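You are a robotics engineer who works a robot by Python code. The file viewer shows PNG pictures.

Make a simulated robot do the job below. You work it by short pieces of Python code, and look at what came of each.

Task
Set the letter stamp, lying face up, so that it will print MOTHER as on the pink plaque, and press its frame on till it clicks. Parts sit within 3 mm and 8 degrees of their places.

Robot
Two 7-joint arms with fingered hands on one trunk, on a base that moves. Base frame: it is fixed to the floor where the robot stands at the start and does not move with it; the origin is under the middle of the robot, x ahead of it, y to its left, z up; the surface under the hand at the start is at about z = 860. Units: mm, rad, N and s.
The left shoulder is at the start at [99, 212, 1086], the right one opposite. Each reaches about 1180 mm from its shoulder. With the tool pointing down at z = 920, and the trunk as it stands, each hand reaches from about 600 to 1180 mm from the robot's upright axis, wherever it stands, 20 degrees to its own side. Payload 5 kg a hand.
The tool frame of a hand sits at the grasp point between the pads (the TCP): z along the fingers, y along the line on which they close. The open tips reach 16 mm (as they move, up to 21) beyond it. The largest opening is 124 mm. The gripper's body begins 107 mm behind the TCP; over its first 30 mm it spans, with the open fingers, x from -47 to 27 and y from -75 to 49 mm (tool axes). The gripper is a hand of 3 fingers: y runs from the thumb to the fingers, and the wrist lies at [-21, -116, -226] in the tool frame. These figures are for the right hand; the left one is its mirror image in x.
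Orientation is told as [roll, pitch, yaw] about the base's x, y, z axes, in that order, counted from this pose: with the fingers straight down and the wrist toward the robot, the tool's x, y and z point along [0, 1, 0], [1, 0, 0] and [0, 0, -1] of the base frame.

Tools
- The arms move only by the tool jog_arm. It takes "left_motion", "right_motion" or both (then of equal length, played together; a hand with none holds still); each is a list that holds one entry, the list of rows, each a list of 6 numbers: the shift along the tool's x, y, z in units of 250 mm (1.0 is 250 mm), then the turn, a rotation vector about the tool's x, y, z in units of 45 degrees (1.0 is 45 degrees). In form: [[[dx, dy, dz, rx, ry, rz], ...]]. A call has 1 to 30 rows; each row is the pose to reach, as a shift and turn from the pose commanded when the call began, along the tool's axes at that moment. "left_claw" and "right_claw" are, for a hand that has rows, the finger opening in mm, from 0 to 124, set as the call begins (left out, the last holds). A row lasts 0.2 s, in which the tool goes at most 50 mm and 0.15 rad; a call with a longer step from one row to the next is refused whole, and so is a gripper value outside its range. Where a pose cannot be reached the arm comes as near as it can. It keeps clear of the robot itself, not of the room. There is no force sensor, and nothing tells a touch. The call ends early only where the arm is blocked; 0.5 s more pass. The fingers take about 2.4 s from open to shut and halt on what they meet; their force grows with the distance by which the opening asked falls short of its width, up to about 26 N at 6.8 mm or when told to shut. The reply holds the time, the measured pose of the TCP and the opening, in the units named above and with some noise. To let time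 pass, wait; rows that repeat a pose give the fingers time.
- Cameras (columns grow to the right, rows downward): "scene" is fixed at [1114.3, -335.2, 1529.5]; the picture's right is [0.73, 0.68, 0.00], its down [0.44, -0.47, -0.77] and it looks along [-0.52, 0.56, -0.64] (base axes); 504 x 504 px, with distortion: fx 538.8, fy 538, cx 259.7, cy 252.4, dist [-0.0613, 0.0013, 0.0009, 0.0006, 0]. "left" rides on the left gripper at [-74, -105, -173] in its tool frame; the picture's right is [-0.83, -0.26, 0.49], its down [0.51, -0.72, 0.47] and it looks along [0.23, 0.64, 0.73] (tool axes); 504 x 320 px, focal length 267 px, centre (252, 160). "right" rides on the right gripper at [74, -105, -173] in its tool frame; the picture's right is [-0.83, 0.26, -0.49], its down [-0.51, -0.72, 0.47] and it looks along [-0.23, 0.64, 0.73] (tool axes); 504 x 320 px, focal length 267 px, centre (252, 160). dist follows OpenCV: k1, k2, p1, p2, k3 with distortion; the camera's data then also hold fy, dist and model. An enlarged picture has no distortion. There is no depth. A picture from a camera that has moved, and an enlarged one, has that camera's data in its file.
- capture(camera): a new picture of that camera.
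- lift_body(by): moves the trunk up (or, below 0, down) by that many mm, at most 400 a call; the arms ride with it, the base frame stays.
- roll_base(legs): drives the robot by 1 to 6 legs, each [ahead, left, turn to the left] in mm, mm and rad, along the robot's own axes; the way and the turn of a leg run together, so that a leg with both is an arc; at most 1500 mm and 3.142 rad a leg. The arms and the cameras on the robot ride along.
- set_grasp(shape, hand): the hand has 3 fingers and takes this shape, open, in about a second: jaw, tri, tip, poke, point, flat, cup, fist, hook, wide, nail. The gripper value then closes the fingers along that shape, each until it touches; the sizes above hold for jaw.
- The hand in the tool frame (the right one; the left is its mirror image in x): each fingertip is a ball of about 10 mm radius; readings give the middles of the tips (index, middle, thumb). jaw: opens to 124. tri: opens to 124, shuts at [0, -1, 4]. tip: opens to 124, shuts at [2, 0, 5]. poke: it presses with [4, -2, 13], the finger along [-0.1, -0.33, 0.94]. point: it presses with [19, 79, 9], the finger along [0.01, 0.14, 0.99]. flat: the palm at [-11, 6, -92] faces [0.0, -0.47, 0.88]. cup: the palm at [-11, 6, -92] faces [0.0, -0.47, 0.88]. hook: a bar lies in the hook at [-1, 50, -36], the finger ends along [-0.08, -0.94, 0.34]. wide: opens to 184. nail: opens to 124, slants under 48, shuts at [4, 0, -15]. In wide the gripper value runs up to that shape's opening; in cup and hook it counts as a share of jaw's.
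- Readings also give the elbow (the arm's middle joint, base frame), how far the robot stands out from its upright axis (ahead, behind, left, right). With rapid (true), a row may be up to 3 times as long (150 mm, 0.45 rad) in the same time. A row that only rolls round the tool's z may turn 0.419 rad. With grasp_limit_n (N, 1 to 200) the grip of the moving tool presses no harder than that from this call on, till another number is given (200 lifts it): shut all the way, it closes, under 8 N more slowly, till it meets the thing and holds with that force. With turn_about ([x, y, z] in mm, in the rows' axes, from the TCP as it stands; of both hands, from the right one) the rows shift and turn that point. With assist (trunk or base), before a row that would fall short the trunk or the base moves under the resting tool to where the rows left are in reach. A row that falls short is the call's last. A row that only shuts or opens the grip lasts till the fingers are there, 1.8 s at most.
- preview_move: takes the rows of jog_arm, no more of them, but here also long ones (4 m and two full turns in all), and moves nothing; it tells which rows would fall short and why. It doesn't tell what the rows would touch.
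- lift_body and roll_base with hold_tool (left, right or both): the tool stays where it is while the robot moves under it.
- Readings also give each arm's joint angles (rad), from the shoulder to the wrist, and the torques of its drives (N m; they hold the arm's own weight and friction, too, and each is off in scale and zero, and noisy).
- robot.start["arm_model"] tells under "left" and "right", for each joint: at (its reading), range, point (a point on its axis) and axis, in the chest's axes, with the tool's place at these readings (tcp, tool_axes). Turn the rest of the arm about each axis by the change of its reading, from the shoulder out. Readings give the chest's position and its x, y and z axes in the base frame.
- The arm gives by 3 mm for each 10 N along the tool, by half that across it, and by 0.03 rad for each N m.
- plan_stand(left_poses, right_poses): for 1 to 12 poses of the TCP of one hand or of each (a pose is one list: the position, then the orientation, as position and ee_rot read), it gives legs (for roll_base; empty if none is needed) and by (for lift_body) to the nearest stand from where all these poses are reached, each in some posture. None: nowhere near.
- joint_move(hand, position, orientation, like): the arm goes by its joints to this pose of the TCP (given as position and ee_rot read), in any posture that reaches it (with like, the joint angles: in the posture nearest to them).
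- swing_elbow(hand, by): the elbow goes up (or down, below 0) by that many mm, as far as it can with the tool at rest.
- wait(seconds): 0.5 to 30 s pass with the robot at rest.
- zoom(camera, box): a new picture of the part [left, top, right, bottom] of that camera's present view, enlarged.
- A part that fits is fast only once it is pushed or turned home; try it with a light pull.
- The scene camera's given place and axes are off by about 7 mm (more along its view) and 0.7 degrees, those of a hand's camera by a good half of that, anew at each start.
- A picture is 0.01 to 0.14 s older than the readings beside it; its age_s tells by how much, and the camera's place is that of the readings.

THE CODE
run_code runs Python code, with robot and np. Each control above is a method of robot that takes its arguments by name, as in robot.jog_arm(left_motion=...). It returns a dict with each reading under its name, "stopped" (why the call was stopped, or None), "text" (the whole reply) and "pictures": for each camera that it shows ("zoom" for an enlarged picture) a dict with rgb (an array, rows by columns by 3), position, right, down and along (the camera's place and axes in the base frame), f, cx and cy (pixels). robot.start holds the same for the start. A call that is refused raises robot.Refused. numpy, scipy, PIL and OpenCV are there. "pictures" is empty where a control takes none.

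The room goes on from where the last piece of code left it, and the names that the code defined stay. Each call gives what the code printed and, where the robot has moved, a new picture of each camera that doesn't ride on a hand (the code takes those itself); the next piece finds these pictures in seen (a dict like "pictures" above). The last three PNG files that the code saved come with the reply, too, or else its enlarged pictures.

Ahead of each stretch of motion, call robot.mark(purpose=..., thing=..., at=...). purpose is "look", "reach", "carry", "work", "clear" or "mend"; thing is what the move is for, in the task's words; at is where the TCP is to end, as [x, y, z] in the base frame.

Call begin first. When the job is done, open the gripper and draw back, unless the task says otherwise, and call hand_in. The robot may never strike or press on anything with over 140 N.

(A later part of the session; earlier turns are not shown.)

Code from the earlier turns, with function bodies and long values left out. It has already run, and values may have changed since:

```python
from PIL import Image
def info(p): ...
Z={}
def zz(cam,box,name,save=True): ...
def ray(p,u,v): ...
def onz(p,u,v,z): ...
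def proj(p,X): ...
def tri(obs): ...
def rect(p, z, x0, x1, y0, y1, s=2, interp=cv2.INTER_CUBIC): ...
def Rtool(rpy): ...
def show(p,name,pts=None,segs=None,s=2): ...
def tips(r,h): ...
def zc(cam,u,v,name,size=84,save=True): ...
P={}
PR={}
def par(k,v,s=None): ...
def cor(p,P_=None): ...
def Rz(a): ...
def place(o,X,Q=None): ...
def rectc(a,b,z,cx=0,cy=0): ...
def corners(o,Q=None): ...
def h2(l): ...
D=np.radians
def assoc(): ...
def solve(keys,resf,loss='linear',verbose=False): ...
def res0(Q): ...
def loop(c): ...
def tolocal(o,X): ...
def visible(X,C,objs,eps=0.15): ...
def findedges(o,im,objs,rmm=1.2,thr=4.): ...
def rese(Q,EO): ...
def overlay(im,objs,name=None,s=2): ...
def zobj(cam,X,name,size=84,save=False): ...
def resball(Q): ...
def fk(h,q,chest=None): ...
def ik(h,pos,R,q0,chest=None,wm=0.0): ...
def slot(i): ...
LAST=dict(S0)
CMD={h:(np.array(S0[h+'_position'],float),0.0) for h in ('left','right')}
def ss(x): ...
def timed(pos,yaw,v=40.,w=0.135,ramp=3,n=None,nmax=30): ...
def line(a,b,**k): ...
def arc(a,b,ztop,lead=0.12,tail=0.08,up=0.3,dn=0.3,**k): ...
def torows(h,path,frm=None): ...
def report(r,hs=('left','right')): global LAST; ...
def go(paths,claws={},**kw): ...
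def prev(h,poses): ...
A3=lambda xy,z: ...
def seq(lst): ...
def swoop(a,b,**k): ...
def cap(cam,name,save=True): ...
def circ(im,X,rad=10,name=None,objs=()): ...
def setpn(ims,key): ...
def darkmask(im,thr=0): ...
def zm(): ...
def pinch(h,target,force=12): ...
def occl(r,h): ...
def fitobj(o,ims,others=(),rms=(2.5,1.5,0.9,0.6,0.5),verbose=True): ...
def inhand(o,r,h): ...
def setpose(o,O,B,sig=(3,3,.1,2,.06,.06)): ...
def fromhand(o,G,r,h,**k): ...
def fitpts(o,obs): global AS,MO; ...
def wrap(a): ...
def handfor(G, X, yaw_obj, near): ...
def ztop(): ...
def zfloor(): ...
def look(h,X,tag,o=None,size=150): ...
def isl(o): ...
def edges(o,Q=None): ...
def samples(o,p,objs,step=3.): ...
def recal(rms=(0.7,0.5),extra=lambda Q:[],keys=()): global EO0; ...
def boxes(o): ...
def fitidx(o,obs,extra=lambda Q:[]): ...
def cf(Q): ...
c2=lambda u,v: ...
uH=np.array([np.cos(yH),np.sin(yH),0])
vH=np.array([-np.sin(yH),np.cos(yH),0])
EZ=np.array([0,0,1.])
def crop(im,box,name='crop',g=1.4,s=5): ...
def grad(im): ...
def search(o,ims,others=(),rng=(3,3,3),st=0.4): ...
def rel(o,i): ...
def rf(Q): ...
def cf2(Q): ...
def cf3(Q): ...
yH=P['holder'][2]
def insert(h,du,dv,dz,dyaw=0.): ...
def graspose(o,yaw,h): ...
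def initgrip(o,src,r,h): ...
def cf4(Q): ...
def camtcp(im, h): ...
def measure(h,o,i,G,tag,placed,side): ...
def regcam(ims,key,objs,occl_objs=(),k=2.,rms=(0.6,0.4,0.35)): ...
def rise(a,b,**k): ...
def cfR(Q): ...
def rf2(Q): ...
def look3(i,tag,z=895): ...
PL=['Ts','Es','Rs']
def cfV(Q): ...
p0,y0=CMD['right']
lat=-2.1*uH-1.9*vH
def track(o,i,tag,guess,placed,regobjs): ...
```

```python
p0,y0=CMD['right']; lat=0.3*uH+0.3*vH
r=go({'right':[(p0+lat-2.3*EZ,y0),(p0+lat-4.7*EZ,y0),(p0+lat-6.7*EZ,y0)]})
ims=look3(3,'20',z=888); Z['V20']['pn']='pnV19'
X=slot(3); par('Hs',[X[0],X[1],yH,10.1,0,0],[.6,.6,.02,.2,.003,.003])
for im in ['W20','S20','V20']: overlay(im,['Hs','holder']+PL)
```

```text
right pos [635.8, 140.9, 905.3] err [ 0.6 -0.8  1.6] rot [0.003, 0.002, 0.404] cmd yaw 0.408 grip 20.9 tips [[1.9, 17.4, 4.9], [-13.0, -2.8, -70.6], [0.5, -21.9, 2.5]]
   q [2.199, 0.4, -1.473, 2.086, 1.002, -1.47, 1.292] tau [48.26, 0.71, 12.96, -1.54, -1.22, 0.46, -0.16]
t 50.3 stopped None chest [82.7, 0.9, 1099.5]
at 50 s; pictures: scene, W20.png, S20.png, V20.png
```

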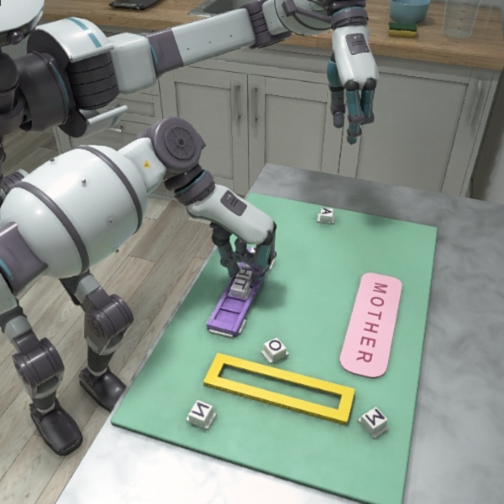

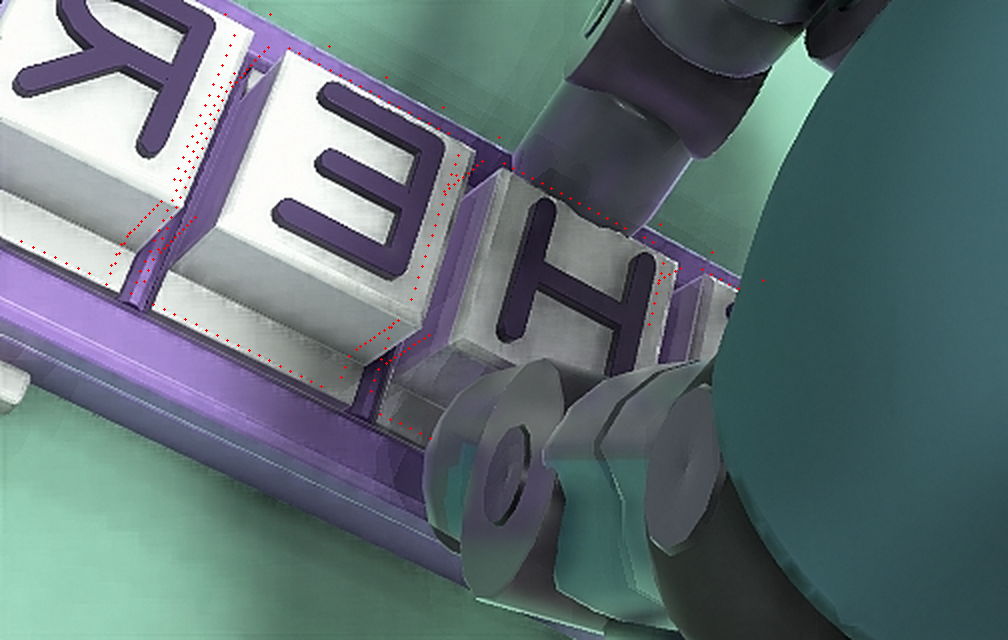

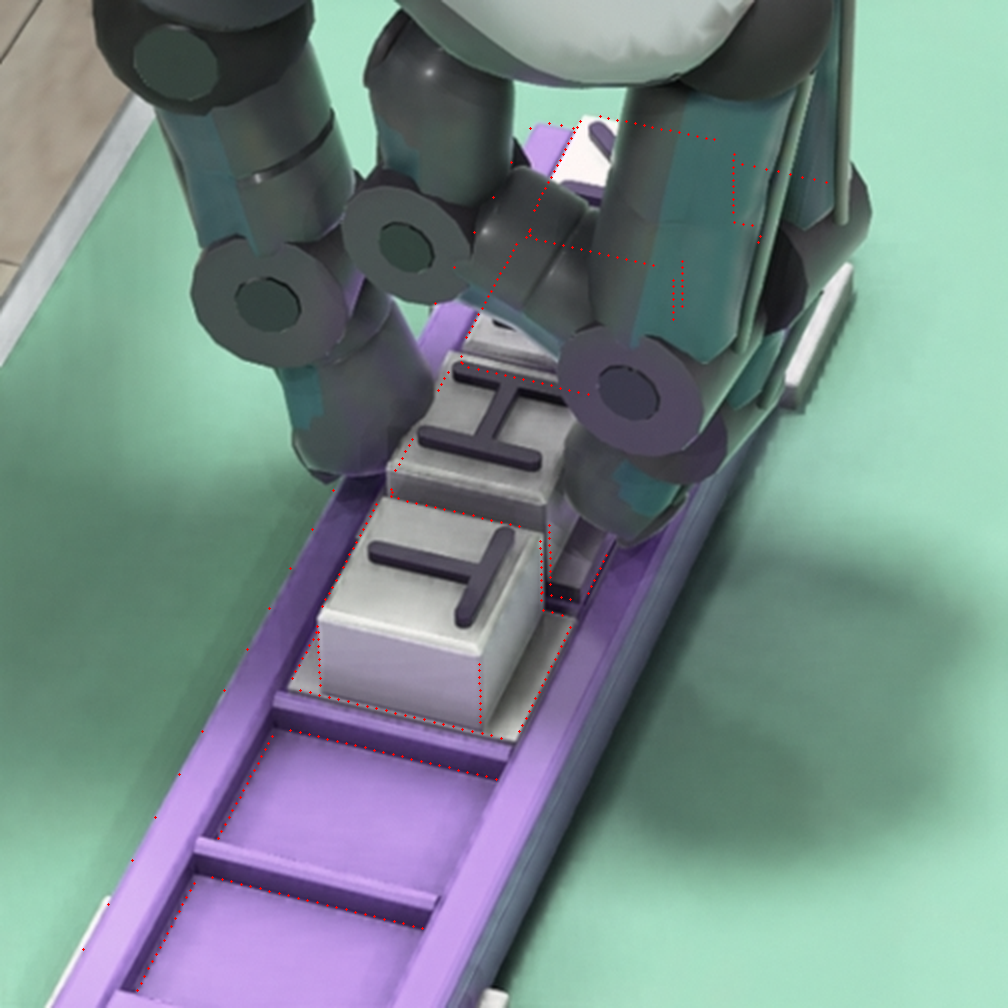

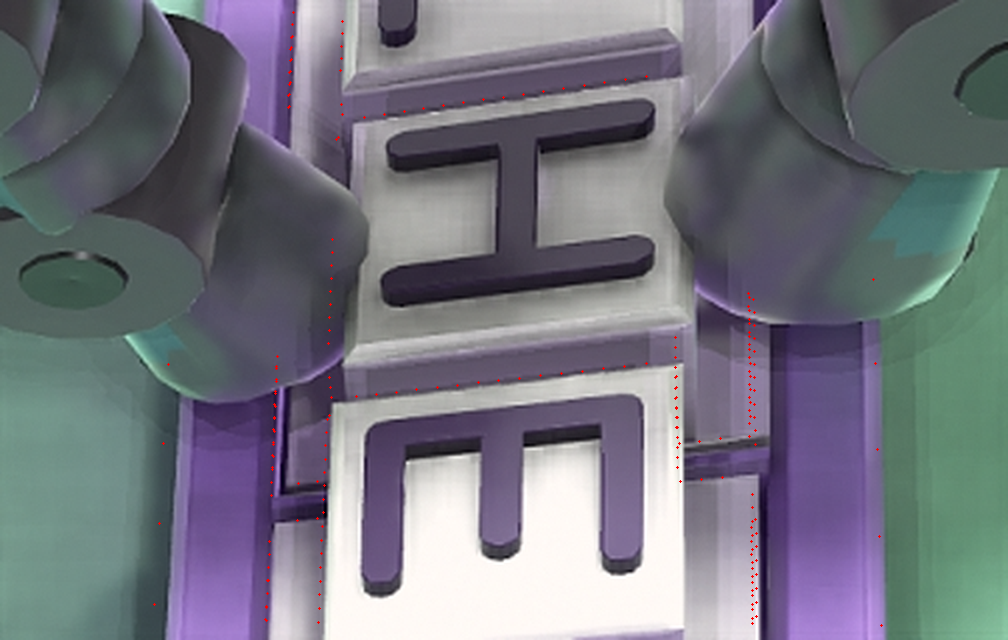

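```python
robot.mark(purpose='clear',thing='letter H',at=[float(x) for x in CMD['right'][0]+35*EZ])
r=go({'right':[CMD['right']]},{'right':40})
ims=look3(3,'21',z=888); Z['V21']['pn']='pnV19'
fitobj('Hs',['S21','V21'],others=PL+['holder'],rms=(0.6,0.4)); rel('Hs',3)
for im in ['S21','V21']: overlay(im,['Hs','holder']+PL)
```

```text
right pos [635.8, 140.9, 905.5] err [ 0.6 -0.8  1.8] rot [0.003, 0.002, 0.404] cmd yaw 0.408 grip 40.7 tips [[1.5, 29.6, 4.8], [-12.8, -3.2, -58.4], [0.7, -31.2, 3.4]]
   q [2.199, 0.4, -1.473, 2.086, 1.002, -1.47, 1.292] tau [47.71, 0.17, 11.3, -0.79, -1.11, 0.27, -0.14]
t 52.0 stopped None chest [82.7, 1.0, 1099.6]
Hs xy [632.94 143.59] yaw 24.8 dz,tilt [10.2 -0.  -0. ] sd [0.088 0.112 0.006 0.115 0.003 0.003] [('S21', 21, 1.16), ('V21', 29, 0.32)]
Hs vs pocket u,v,z [-0.15  0.45  0.12] yaw -0.2 tilt [-0. -0.]
at 52 s; pictures: scene, S21.png, V21.png
```

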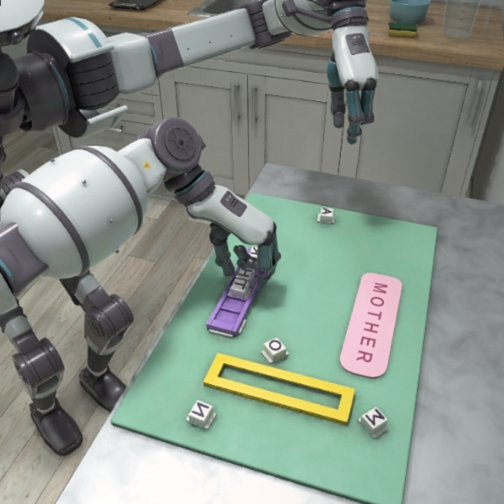

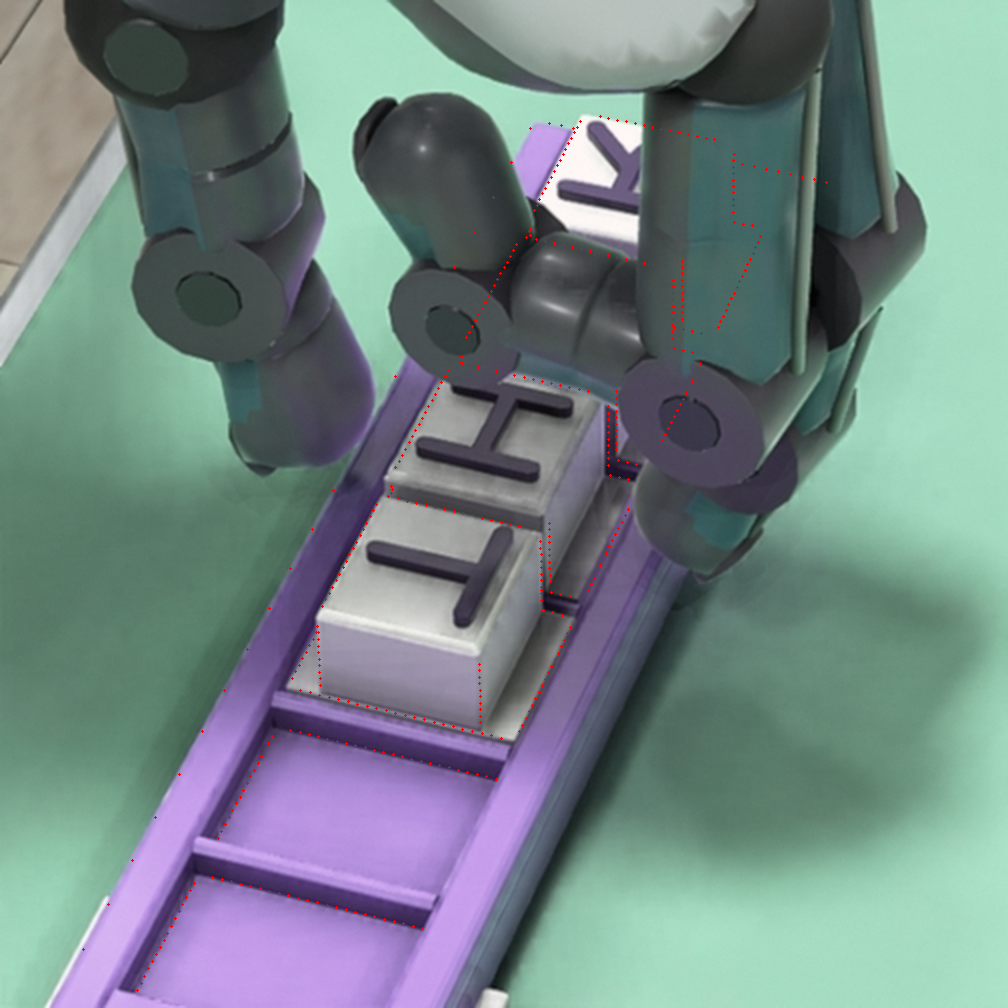

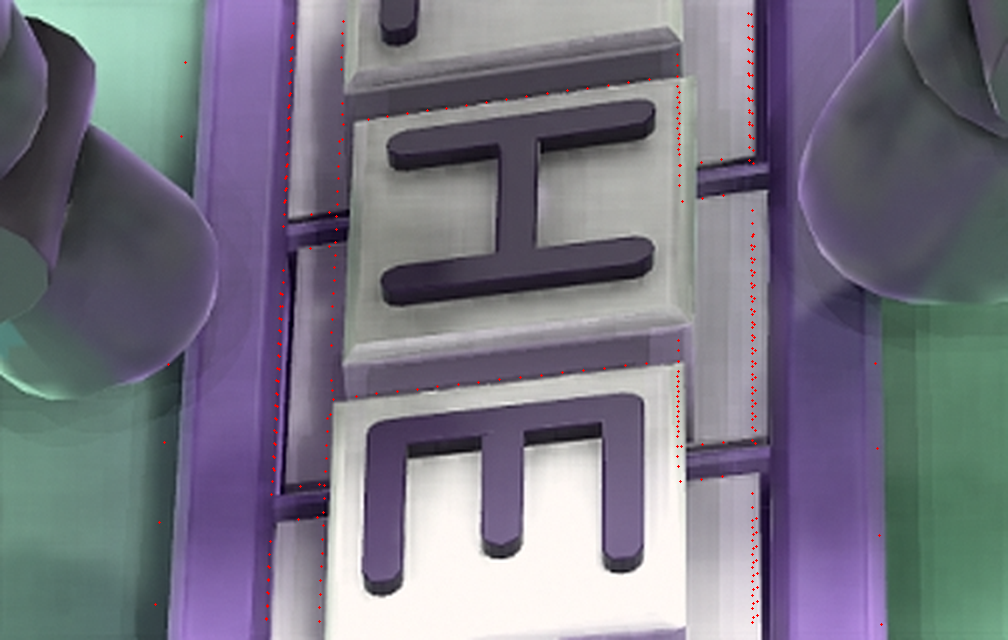

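```python
PL=['Ts','Es','Rs','Hs']
ZG=21.3
yO=P['O'][2]-D(5.5)
tgO=(A3(P['O'],zm()+ZG)+Rtool([0,0,yO])@np.array([-0.3,0.8,0]),yO)
robot.mark(purpose='reach',thing='letter O',at=[float(x) for x in tgO[0]])
path=arc(CMD['right'],(tgO[0]+19*EZ,yO),940,lead=0.17,tail=0.1,up=0.3,dn=0.3,v=30,ramp=4); print(len(path))
r=go({'right':path},{'right':34})
```

```text
11
right pos [773.0, 65.5, 913.1] err [ 0.8 -0.2  1.2] rot [0.002, -0.003, 1.21] cmd yaw 1.210 grip 33.1 tips [[1.8, 26.4, 4.5], [-12.0, -4.4, -57.1], [0.4, -27.9, 3.9]]
   q [2.115, 0.534, -1.342, 1.663, 1.578, -1.114, -0.105] tau [55.65, 0.68, 13.0, 0.57, 0.14, 1.25, -0.11]
t 54.7 stopped None chest [82.8, -0.6, 1098.3]
at 55 s; pictures: scene
```

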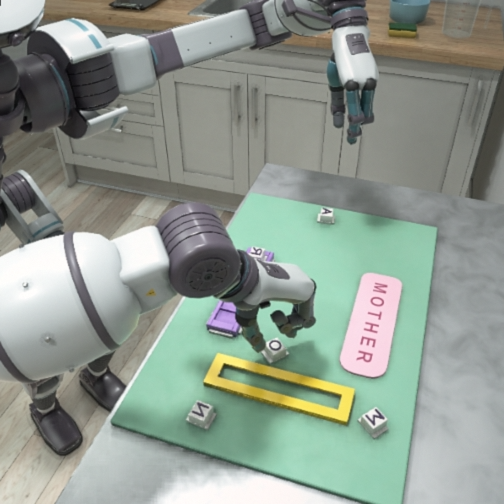

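```python
ims=look('right',A3(P['O'],893),'22',size=190)
regcam(['W22'],'pn22',['O','frame'])
pc,Rc=camtcp('W22','right'); print(pc.round(1),CMD['right'][0].round(1),LAST['right_position'])
tp=pc+np.array(LAST['right_fingertips'])@Rc.T
for im in ims: circ(im,tp[[0,2]],objs=['O','frame'])
print(tolocal('O',tp[[0,2]]).round(1),tolocal('frame',tp[[0,2]]).round(1))
```

```text
cam search [-0.75 -0.75  1.  ]
pn22 [-0.6473 -0.7803  0.3687  0.0006 -0.0004  0.0002] [('W22', 'O', 45, 0.54), ('W22', 'frame', 6, 0.9)]
[771.7  68.2 913.5] [772.2  65.7 911.9] [773.0, 65.5, 913.1]
[[ 29.5   0.   37.5]
 [-24.7   3.8  37.9]] [[-82.9  -5.1  37.5]
 [-43.9 -42.9  37.9]]
at 55 s; pictures: W22.png, S22.png
```

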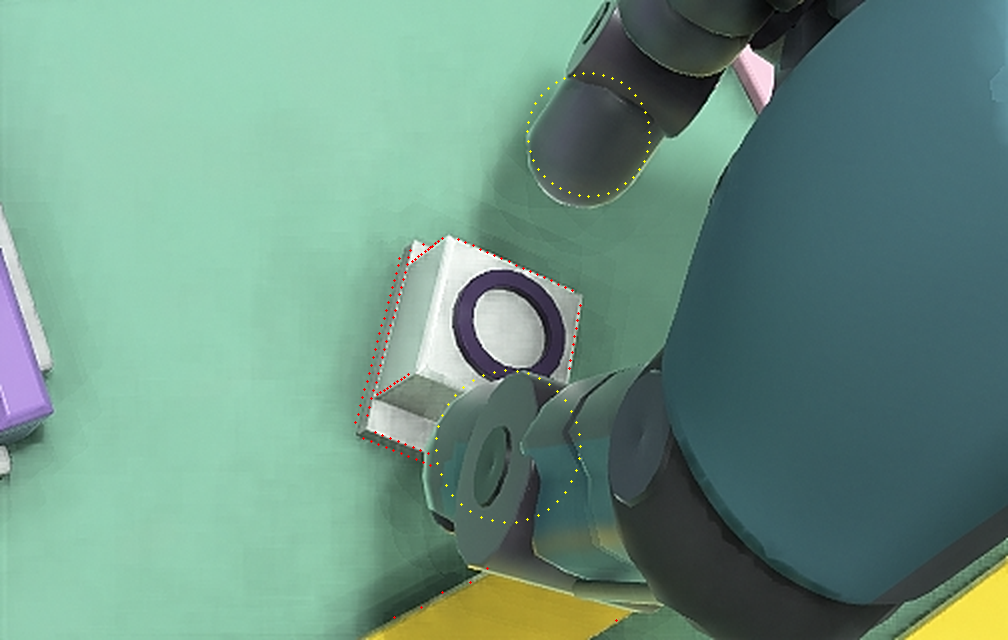

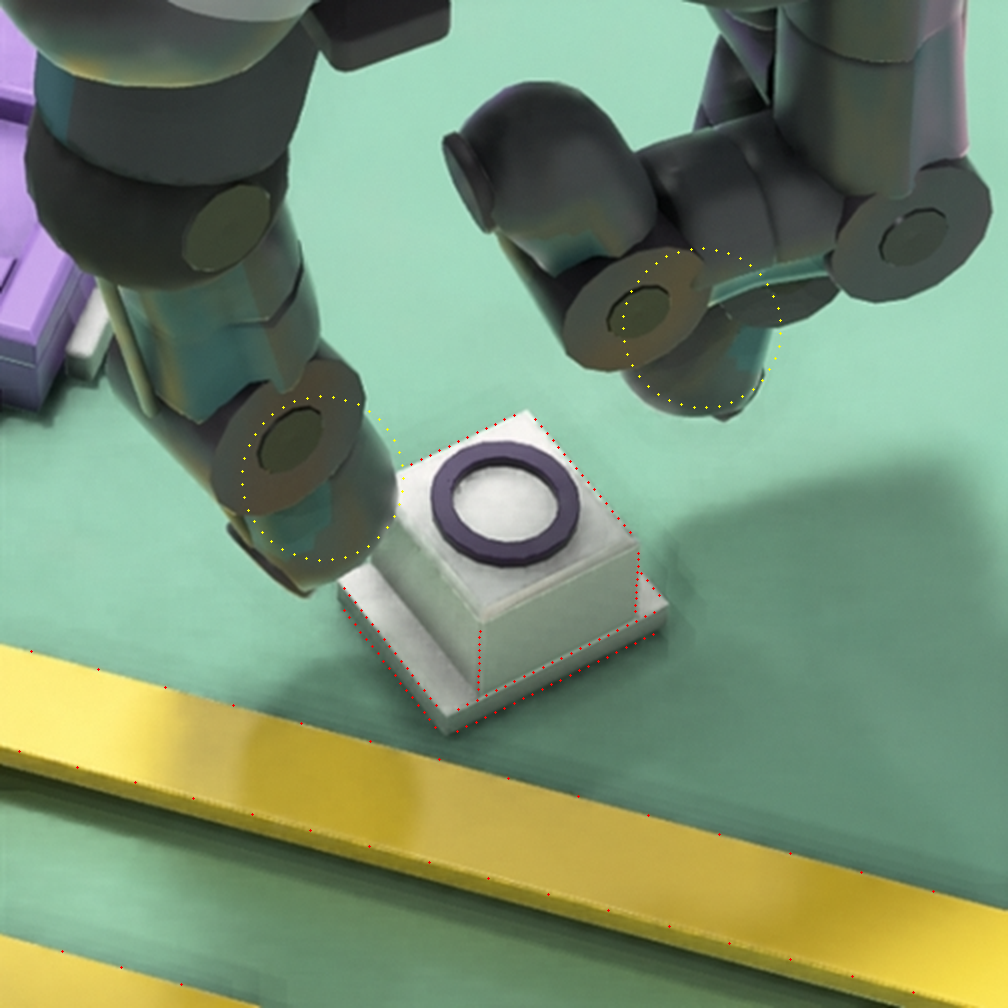

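```python
tg=(CMD['right'][0]+Rtool([0,0,yO])@np.array([-1.0,-0.7,19.8]),yO)
r=pinch('right',tg,9)
ims=look('right',A3(P['O'],885),'23')
initgrip('Oh','O',r,'right')
search('Oh',[ims[1]],rng=(2.4,2.4,0)); fitobj('Oh',[ims[1]],rms=(0.8,0.5,0.4))
for im in ims: overlay(im,['Oh','frame'])
```

```text
right pos [772.2, 64.4, 894.3] err [-0.7 -0.3  2.2] rot [0.002, -0.004, 1.209] cmd yaw 1.210 grip 33.1 tips [[1.8, 26.4, 4.5], [-12.0, -4.4, -57.1], [0.4, -27.9, 3.9]]
   q [2.091, 0.538, -1.349, 1.665, 1.559, -1.098, -0.11] tau [56.87, 0.92, 14.22, 0.83, 0.17, 1.07, 0.01]
t 55.7 stopped None chest [82.8, -0.5, 1098.3]
right pos [772.4, 64.3, 893.9] err [-0.5 -0.4  1.8] rot [0.002, -0.004, 1.209] cmd yaw 1.210 grip 21.6 tips [[1.1, 21.4, 5.0], [-12.4, -4.2, -60.5], [0.3, -18.8, 3.3]]
   q [2.091, 0.538, -1.349, 1.665, 1.559, -1.098, -0.11] tau [55.24, 2.19, 13.45, 0.82, 0.14, 1.08, -0.18]
t 56.8 stopped None chest [82.9, -0.5, 1098.3]
search Oh [0.8 1.2 0. ]
Oh xy [771.76  68.  ] yaw 74.7 dz,tilt [ 0.8  4.9 -1.7] sd [0.386 0.49  0.011 0.59  0.027 0.017] [('S23', 48, 0.42)]
at 57 s; pictures: scene, W23.png, S23.png
```

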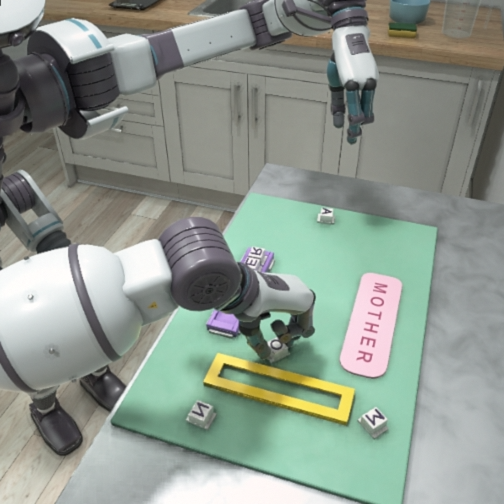

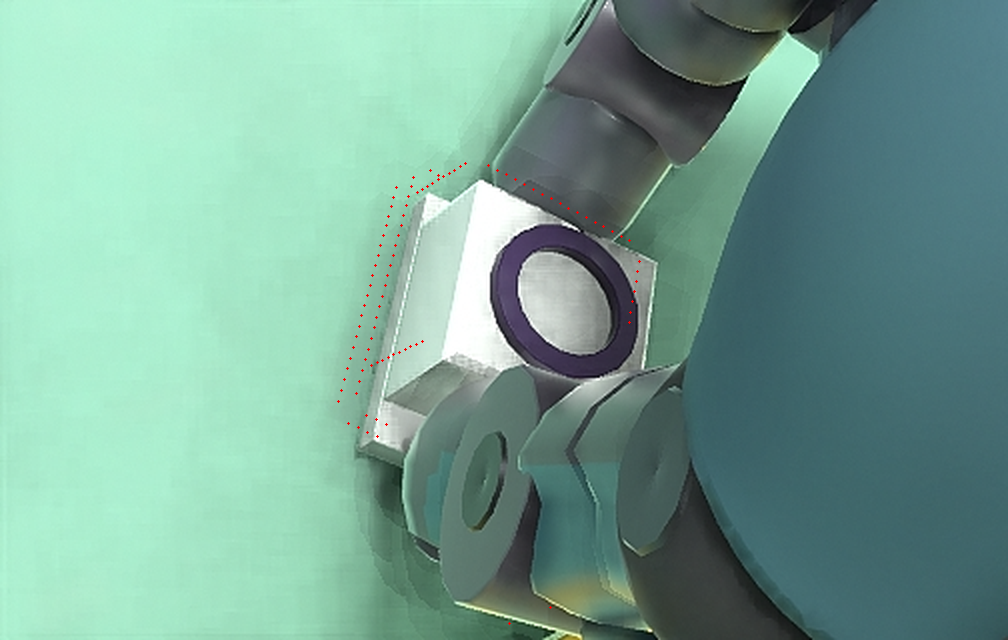

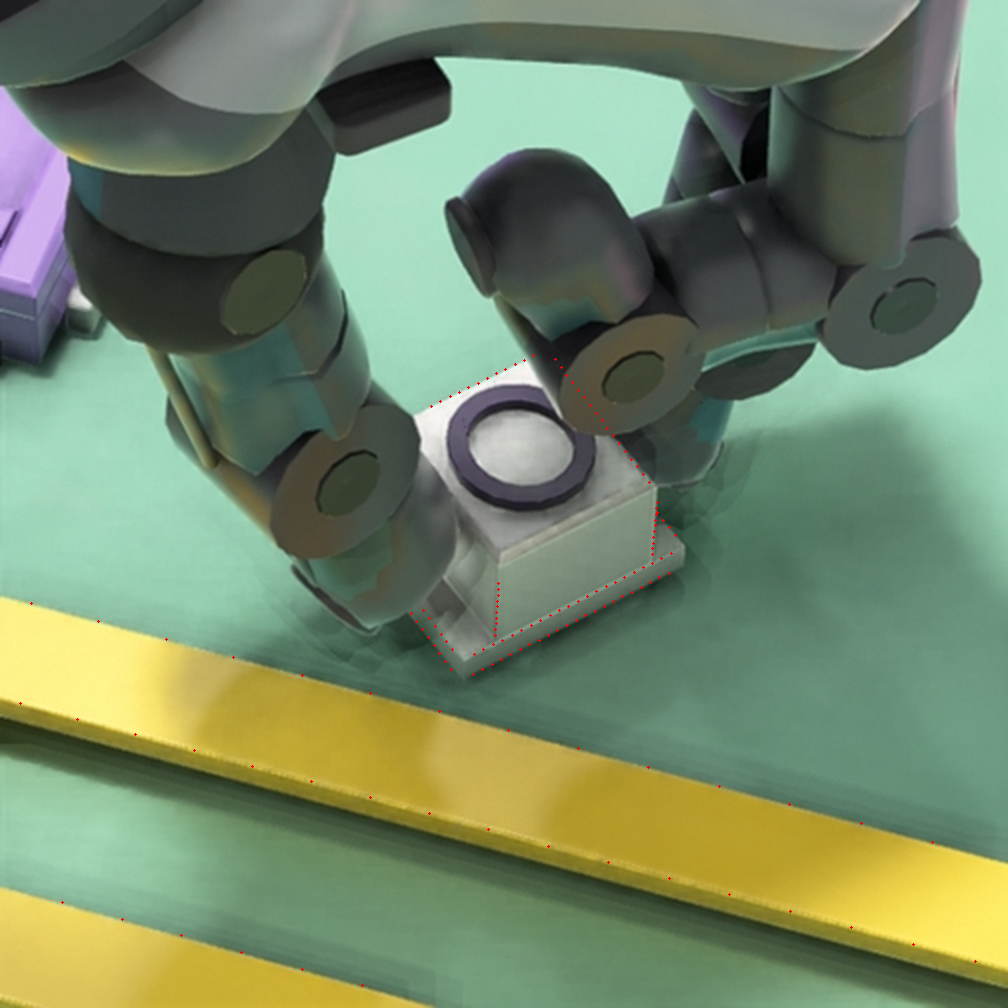

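```python
def gripfit(o,tag,ptsW,obsS):
    par('pn'+tag,np.zeros(6),[1.3,1.3,1.3,.002,.002,.002]); Z['W'+tag]['pn']='pn'+tag
    obs=[('W'+tag,cfR,ptsW)]+obsS
    def rf2(Q): return [(proj(cor(Z[im],Q),place(o,c(Q),Q))-np.array(h2(pts)))/1.0 for im,c,pts in obs]
    solve([o,'pn'+tag],rf2,'soft_l1',True); print([x.round(1).ravel() for x in rf2(P)])
    p_,R_=camtcp('W'+tag,'right'); O=place(o,np.zeros((1,3)))[0]; B=(place(o,np.eye(3))-O).T; G=(R_.T@(O-p_),R_.T@B)
    print(p_.round(1),'in hand',G[0].round(1),G[1].round(3)); return G
G=gripfit('Oh','23',[(657,261),(480,180),(436,362),(373,440),(361,449),(429,193)],[('S23',lambda Q:cf3(Q)[1:],[(499,559),(656,488),(465,659),(466,678),(685,547),(683,565)])])
```

```text
cost 11.10573401010514 36
Oh [772.895  67.133   1.318   0.974  -0.022  -0.002] +- [0.408 0.454 0.007 0.632 0.013 0.009]
pn23 [-1.706 -2.282  0.41   0.001 -0.001  0.   ] +- [0.791 0.599 1.054 0.002 0.002 0.002]
[array([-0.3, -0.7,  0.2,  1.3,  1.9, -1. , -0.1, -0.1, -1.8,  0.5, -0. ,  0.1]), array([-0.2,  0.9, -0.1, -3.3, -0.2, -0.4, -0.7,  1.3,  0.3, -0.9,  0.9,  1.3])]
[772.   66.9 895.5] in hand [-0.8  0.4 22.9] [[ 0.11   0.994  0.025]
 [ 0.994 -0.11  -0.001]
 [ 0.001  0.025 -1.   ]]
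at 57 s; pictures: none, as the robot has not moved
```

```python
BIAS=np.array([1.4,1.6,-1.8])
Gc=(G[0]+BIAS,G[1])
tg=handfor(Gc,A3(slot(1),ztop()+4.5),yH,D(25)); print(tg)
path=arc(CMD['right'],tg,935,lead=0.14,tail=0.16,up=0.28,dn=0.3,v=28,ramp=5); print(len(path),[np.round(p).tolist() for p,y in path])
robot.mark(purpose='carry',thing='letter O',at=[float(x) for x in tg[0]-9*EZ])
r=go({'right':path})
```

```text
(array([656.91673143,  87.63592271, 912.21089541]), np.float64(0.3265192849556487))
13 [[773.0, 65.0, 897.0], [773.0, 65.0, 908.0], [773.0, 65.0, 924.0], [762.0, 67.0, 935.0], [745.0, 70.0, 935.0], [729.0, 73.0, 935.0], [712.0, 77.0, 935.0], [695.0, 80.0, 935.0], [679.0, 83.0, 935.0], [665.0, 86.0, 935.0], [657.0, 88.0, 928.0], [657.0, 88.0, 917.0], [657.0, 88.0, 912.0]]
right pos [656.2, 87.8, 914.4] err [-0.7  0.2  2.2] rot [0.002, 0.0, 0.326] cmd yaw 0.327 grip 21.4 tips [[1.1, 21.4, 5.0], [-12.7, -4.1, -69.5], [0.3, -18.8, 3.3]]
   q [2.227, 0.503, -1.471, 2.107, 1.03, -1.464, 1.29] tau [48.67, 0.25, 14.09, -1.98, -1.29, 0.45, -0.11]
t 59.7 stopped None chest [83.0, -0.6, 1097.9]
at 60 s; pictures: scene
```

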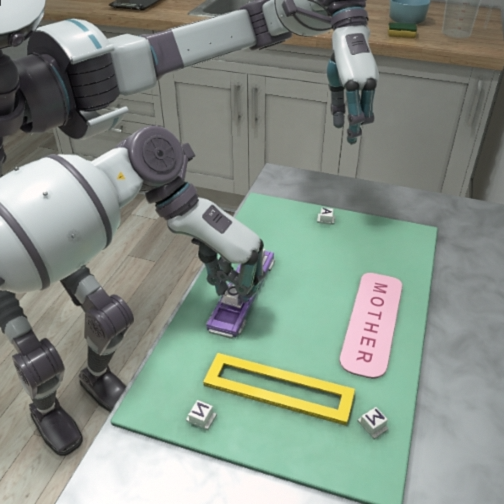

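```python
def views(o,i,tag,G,regobjs,z=893):
    ims=look3(i,tag,z=z); zobj('left',A3(slot(5),885),'V'+tag+'b',84)
    R=Rtool([0,0,CMD['right'][1]]); setpose(o,CMD['right'][0]+R@(G[0]+BIAS),R@G[1])
    regcam(['W'+tag,'W'+tag+'b'],'pn'+tag,['holder']+regobjs,[o])
    regcam(['V'+tag+'b'],'pnV'+tag,['holder','Es','Rs'],[o]); Z['V'+tag]['pn']='pnV'+tag
    p_,R_=camtcp('W'+tag,'right'); print('camtcp',p_.round(1)); setpose(o,p_+R_@G[0],R_@G[1],sig=(2,2,.08,2,.05,.05)); rel(o,i)
    for im in ['W'+tag,'S'+tag,'V'+tag]: overlay(im,[o,'holder']+PL)
views('Oh',1,'24',G,['Ts','Hs','Es'])
```

```text
cam search [-0.75 -0.25 -0.5 ]
pn24 [-0.9147  0.0426  0.037   0.0005  0.0002  0.0012] [('W24', 'holder', 12, 0.95), ('W24', 'Ts', 48, 0.79), ('W24', 'Hs', 22, 0.88), ('W24b', 'holder', 25, 0.75), ('W24b', 'Ts', 50, 0.73), ('W24b', 'Hs', 60, 0.66), ('W24b', 'Es', 46, 0.82)]
cam search [0.25 1.25 0.  ]
pnV24 [-0.44    0.6033 -0.4859 -0.0001  0.0005  0.0028] [('V24b', 'holder', 43, 0.59), ('V24b', 'Es', 38, 0.37), ('V24b', 'Rs', 76, 0.34)]
camtcp [658.9  89.7 915.4]
Oh vs pocket u,v,z [ 0.92 -0.09 10.85] yaw -0.0 tilt [-1.3  0. ]
at 60 s; pictures: W24.png, S24.png, V24.png
```

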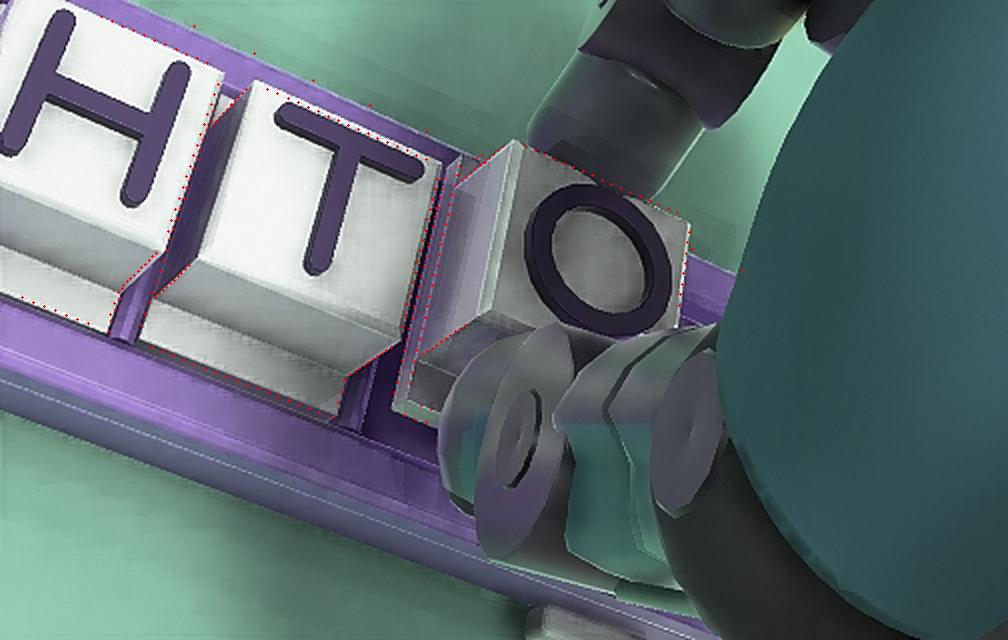

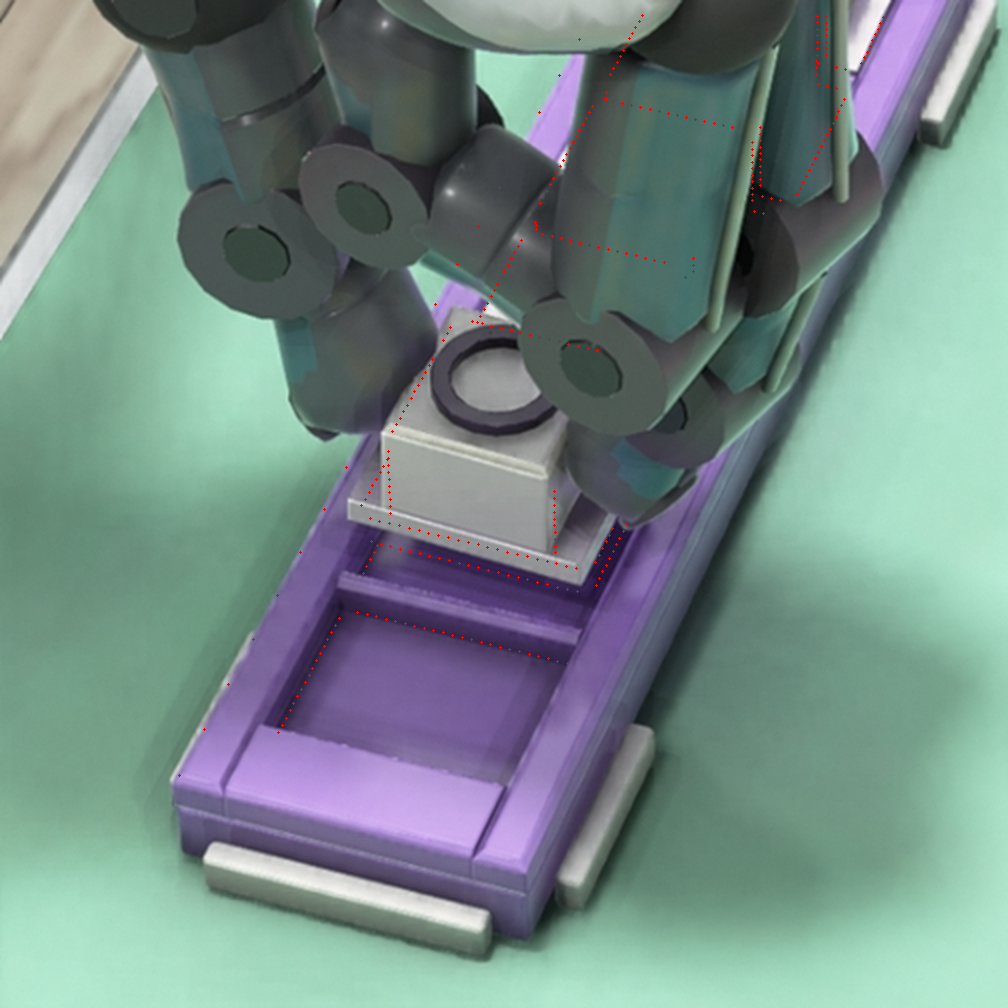

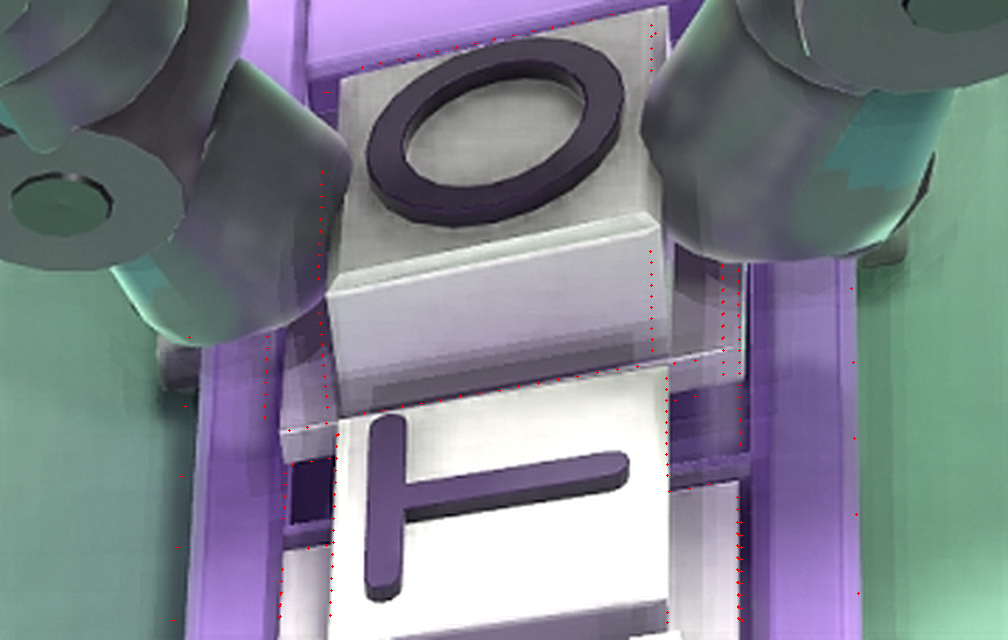

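```python
fitidx('Oh',[('W24',cfR,[(690,224),(513,141),(472,318),(404,405),(391,412),(461,155)]),
 ('S24',cf3,[(453,308),(382,435),(547,477),(348,499),(349,518),(582,566),(582,585)]),
 ('V24',cfV,[(343,79),(667,6),(327,295),(660,228),(281,433),(743,348),(284,464),(744,379)])])
X=rel('Oh',1)
```

```text
[array([-1.3,  0.1, -0.4,  1.4,  0.2,  0.5, -0.7, -1.2, -2.2,  0.9, -1.3,  1.5]), array([ 1.5, -0.8,  0.1, -2.7,  0.4, -1. ,  0.1,  1. , -0.3,  2.8, -0.4, -0.1, -0.7,  1.7]), array([ 0.2, -3.6, -4. , -2.8, -0. , -1. ,  0.4, -1.2, -1. ,  0.1, -0.8, -0.5,  0.2,  1.9, -0.4,  2.6])]
[657.75  89.25] 24.3 [21.8 -0.6  2. ]
Oh vs pocket u,v,z [-0.64  0.76 11.74] yaw -0.7 tilt [-0.6  2. ]
at 60 s; pictures: none, as the robot has not moved
```

```python
r=insert('right',0.5,-0.7,10.6,D(0.6))
ims=look3(1,'25',z=888); Z['V25']['pn']='pnV24'
X=slot(1); par('Os',[X[0],X[1],yH,10.1,0,0],[.6,.6,.02,.2,.003,.003])
for im in ['W25','S25','V25']: overlay(im,['Os','holder']+PL)
```

```text
right pos [658.7, 86.7, 903.0] err [ 1.  -0.5  1.4] rot [0.002, -0.003, 0.333] cmd yaw 0.337 grip 21.3 tips [[2.5, 19.7, 5.1], [-12.7, -4.1, -69.5], [0.3, -18.8, 3.3]]
   q [2.21, 0.506, -1.478, 2.107, 1.009, -1.452, 1.281] tau [48.47, 0.93, 11.54, -0.86, -0.87, 0.26, 0.14]
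t 60.9 stopped None chest [83.0, -0.6, 1098.0]
at 61 s; pictures: scene, W25.png, S25.png, V25.png
```

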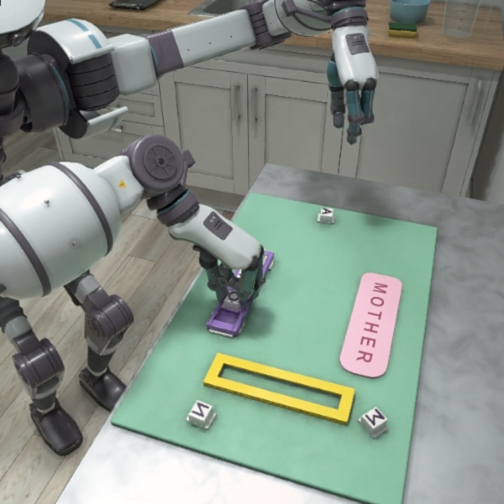

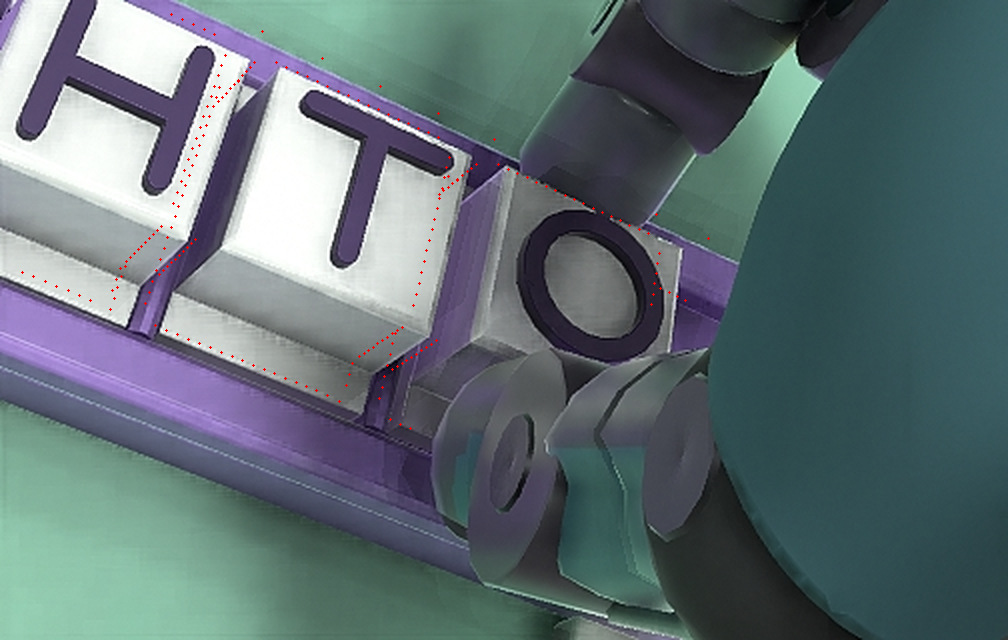

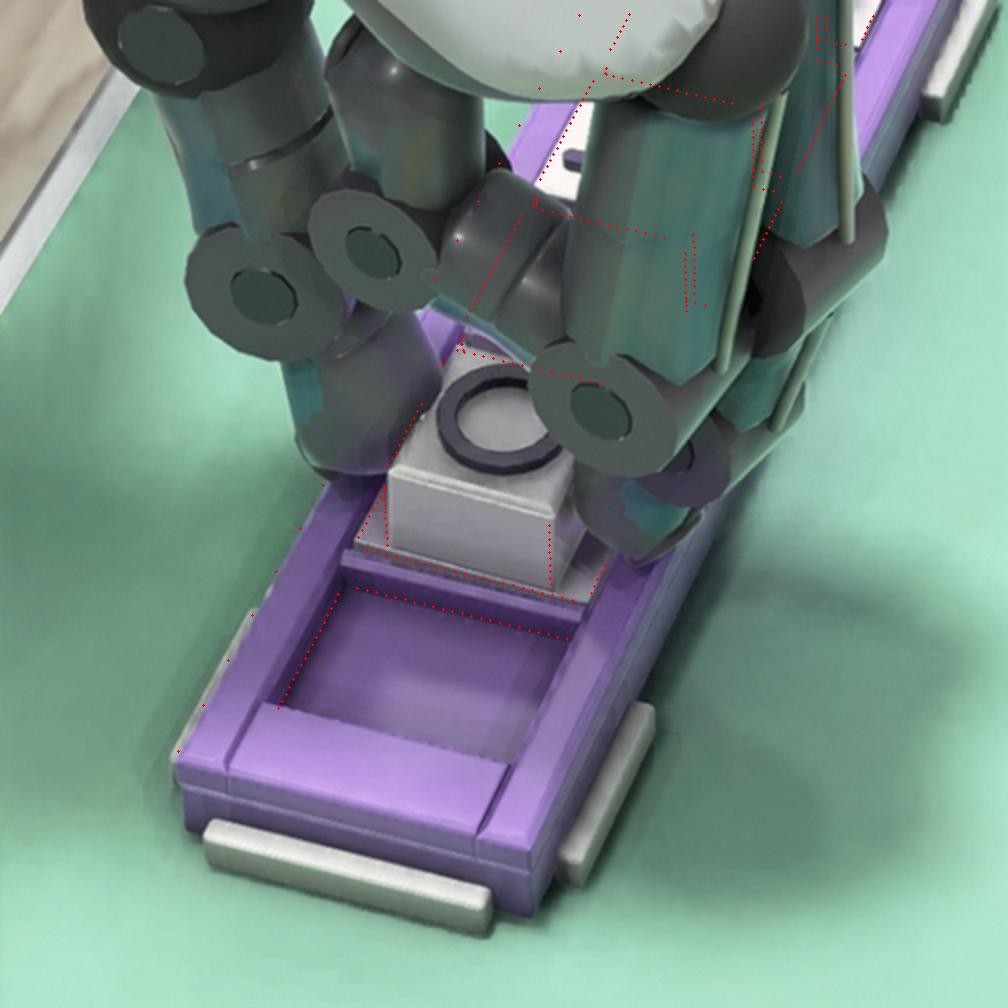

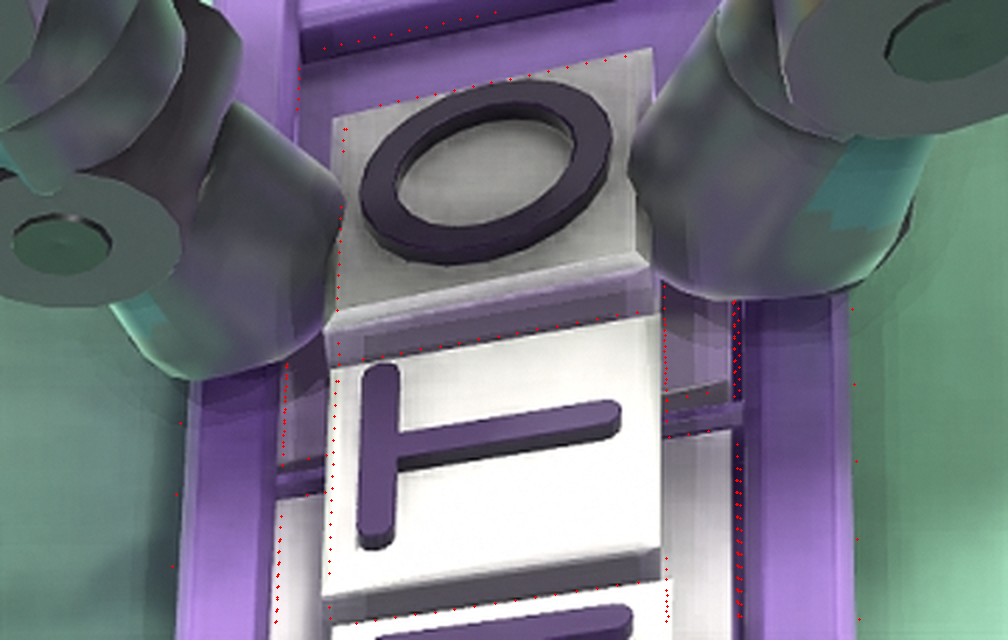

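```python
robot.mark(purpose='clear',thing='letter O',at=[float(x) for x in CMD['right'][0]+35*EZ])
r=go({'right':[CMD['right']]},{'right':40})
ims=look3(1,'26',z=888)
for im in ['S26']: overlay(im,['Os','holder']+PL)
Image.fromarray(Z['V26']['rgb']).resize((1008,640),Image.LANCZOS).save('V26.png')
```

```text
right pos [658.5, 86.7, 902.7] err [ 0.8 -0.5  1.1] rot [0.002, -0.002, 0.333] cmd yaw 0.337 grip 40.8 tips [[1.4, 29.5, 4.3], [-12.4, -4.7, -57.8], [0.2, -30.8, 3.6]]
   q [2.21, 0.506, -1.478, 2.107, 1.009, -1.452, 1.281] tau [48.69, 0.65, 13.64, -2.14, -1.16, 0.36, 0.08]
t 62.4 stopped None chest [82.9, -0.5, 1098.0]
at 62 s; pictures: scene, S26.png, V26.png
```

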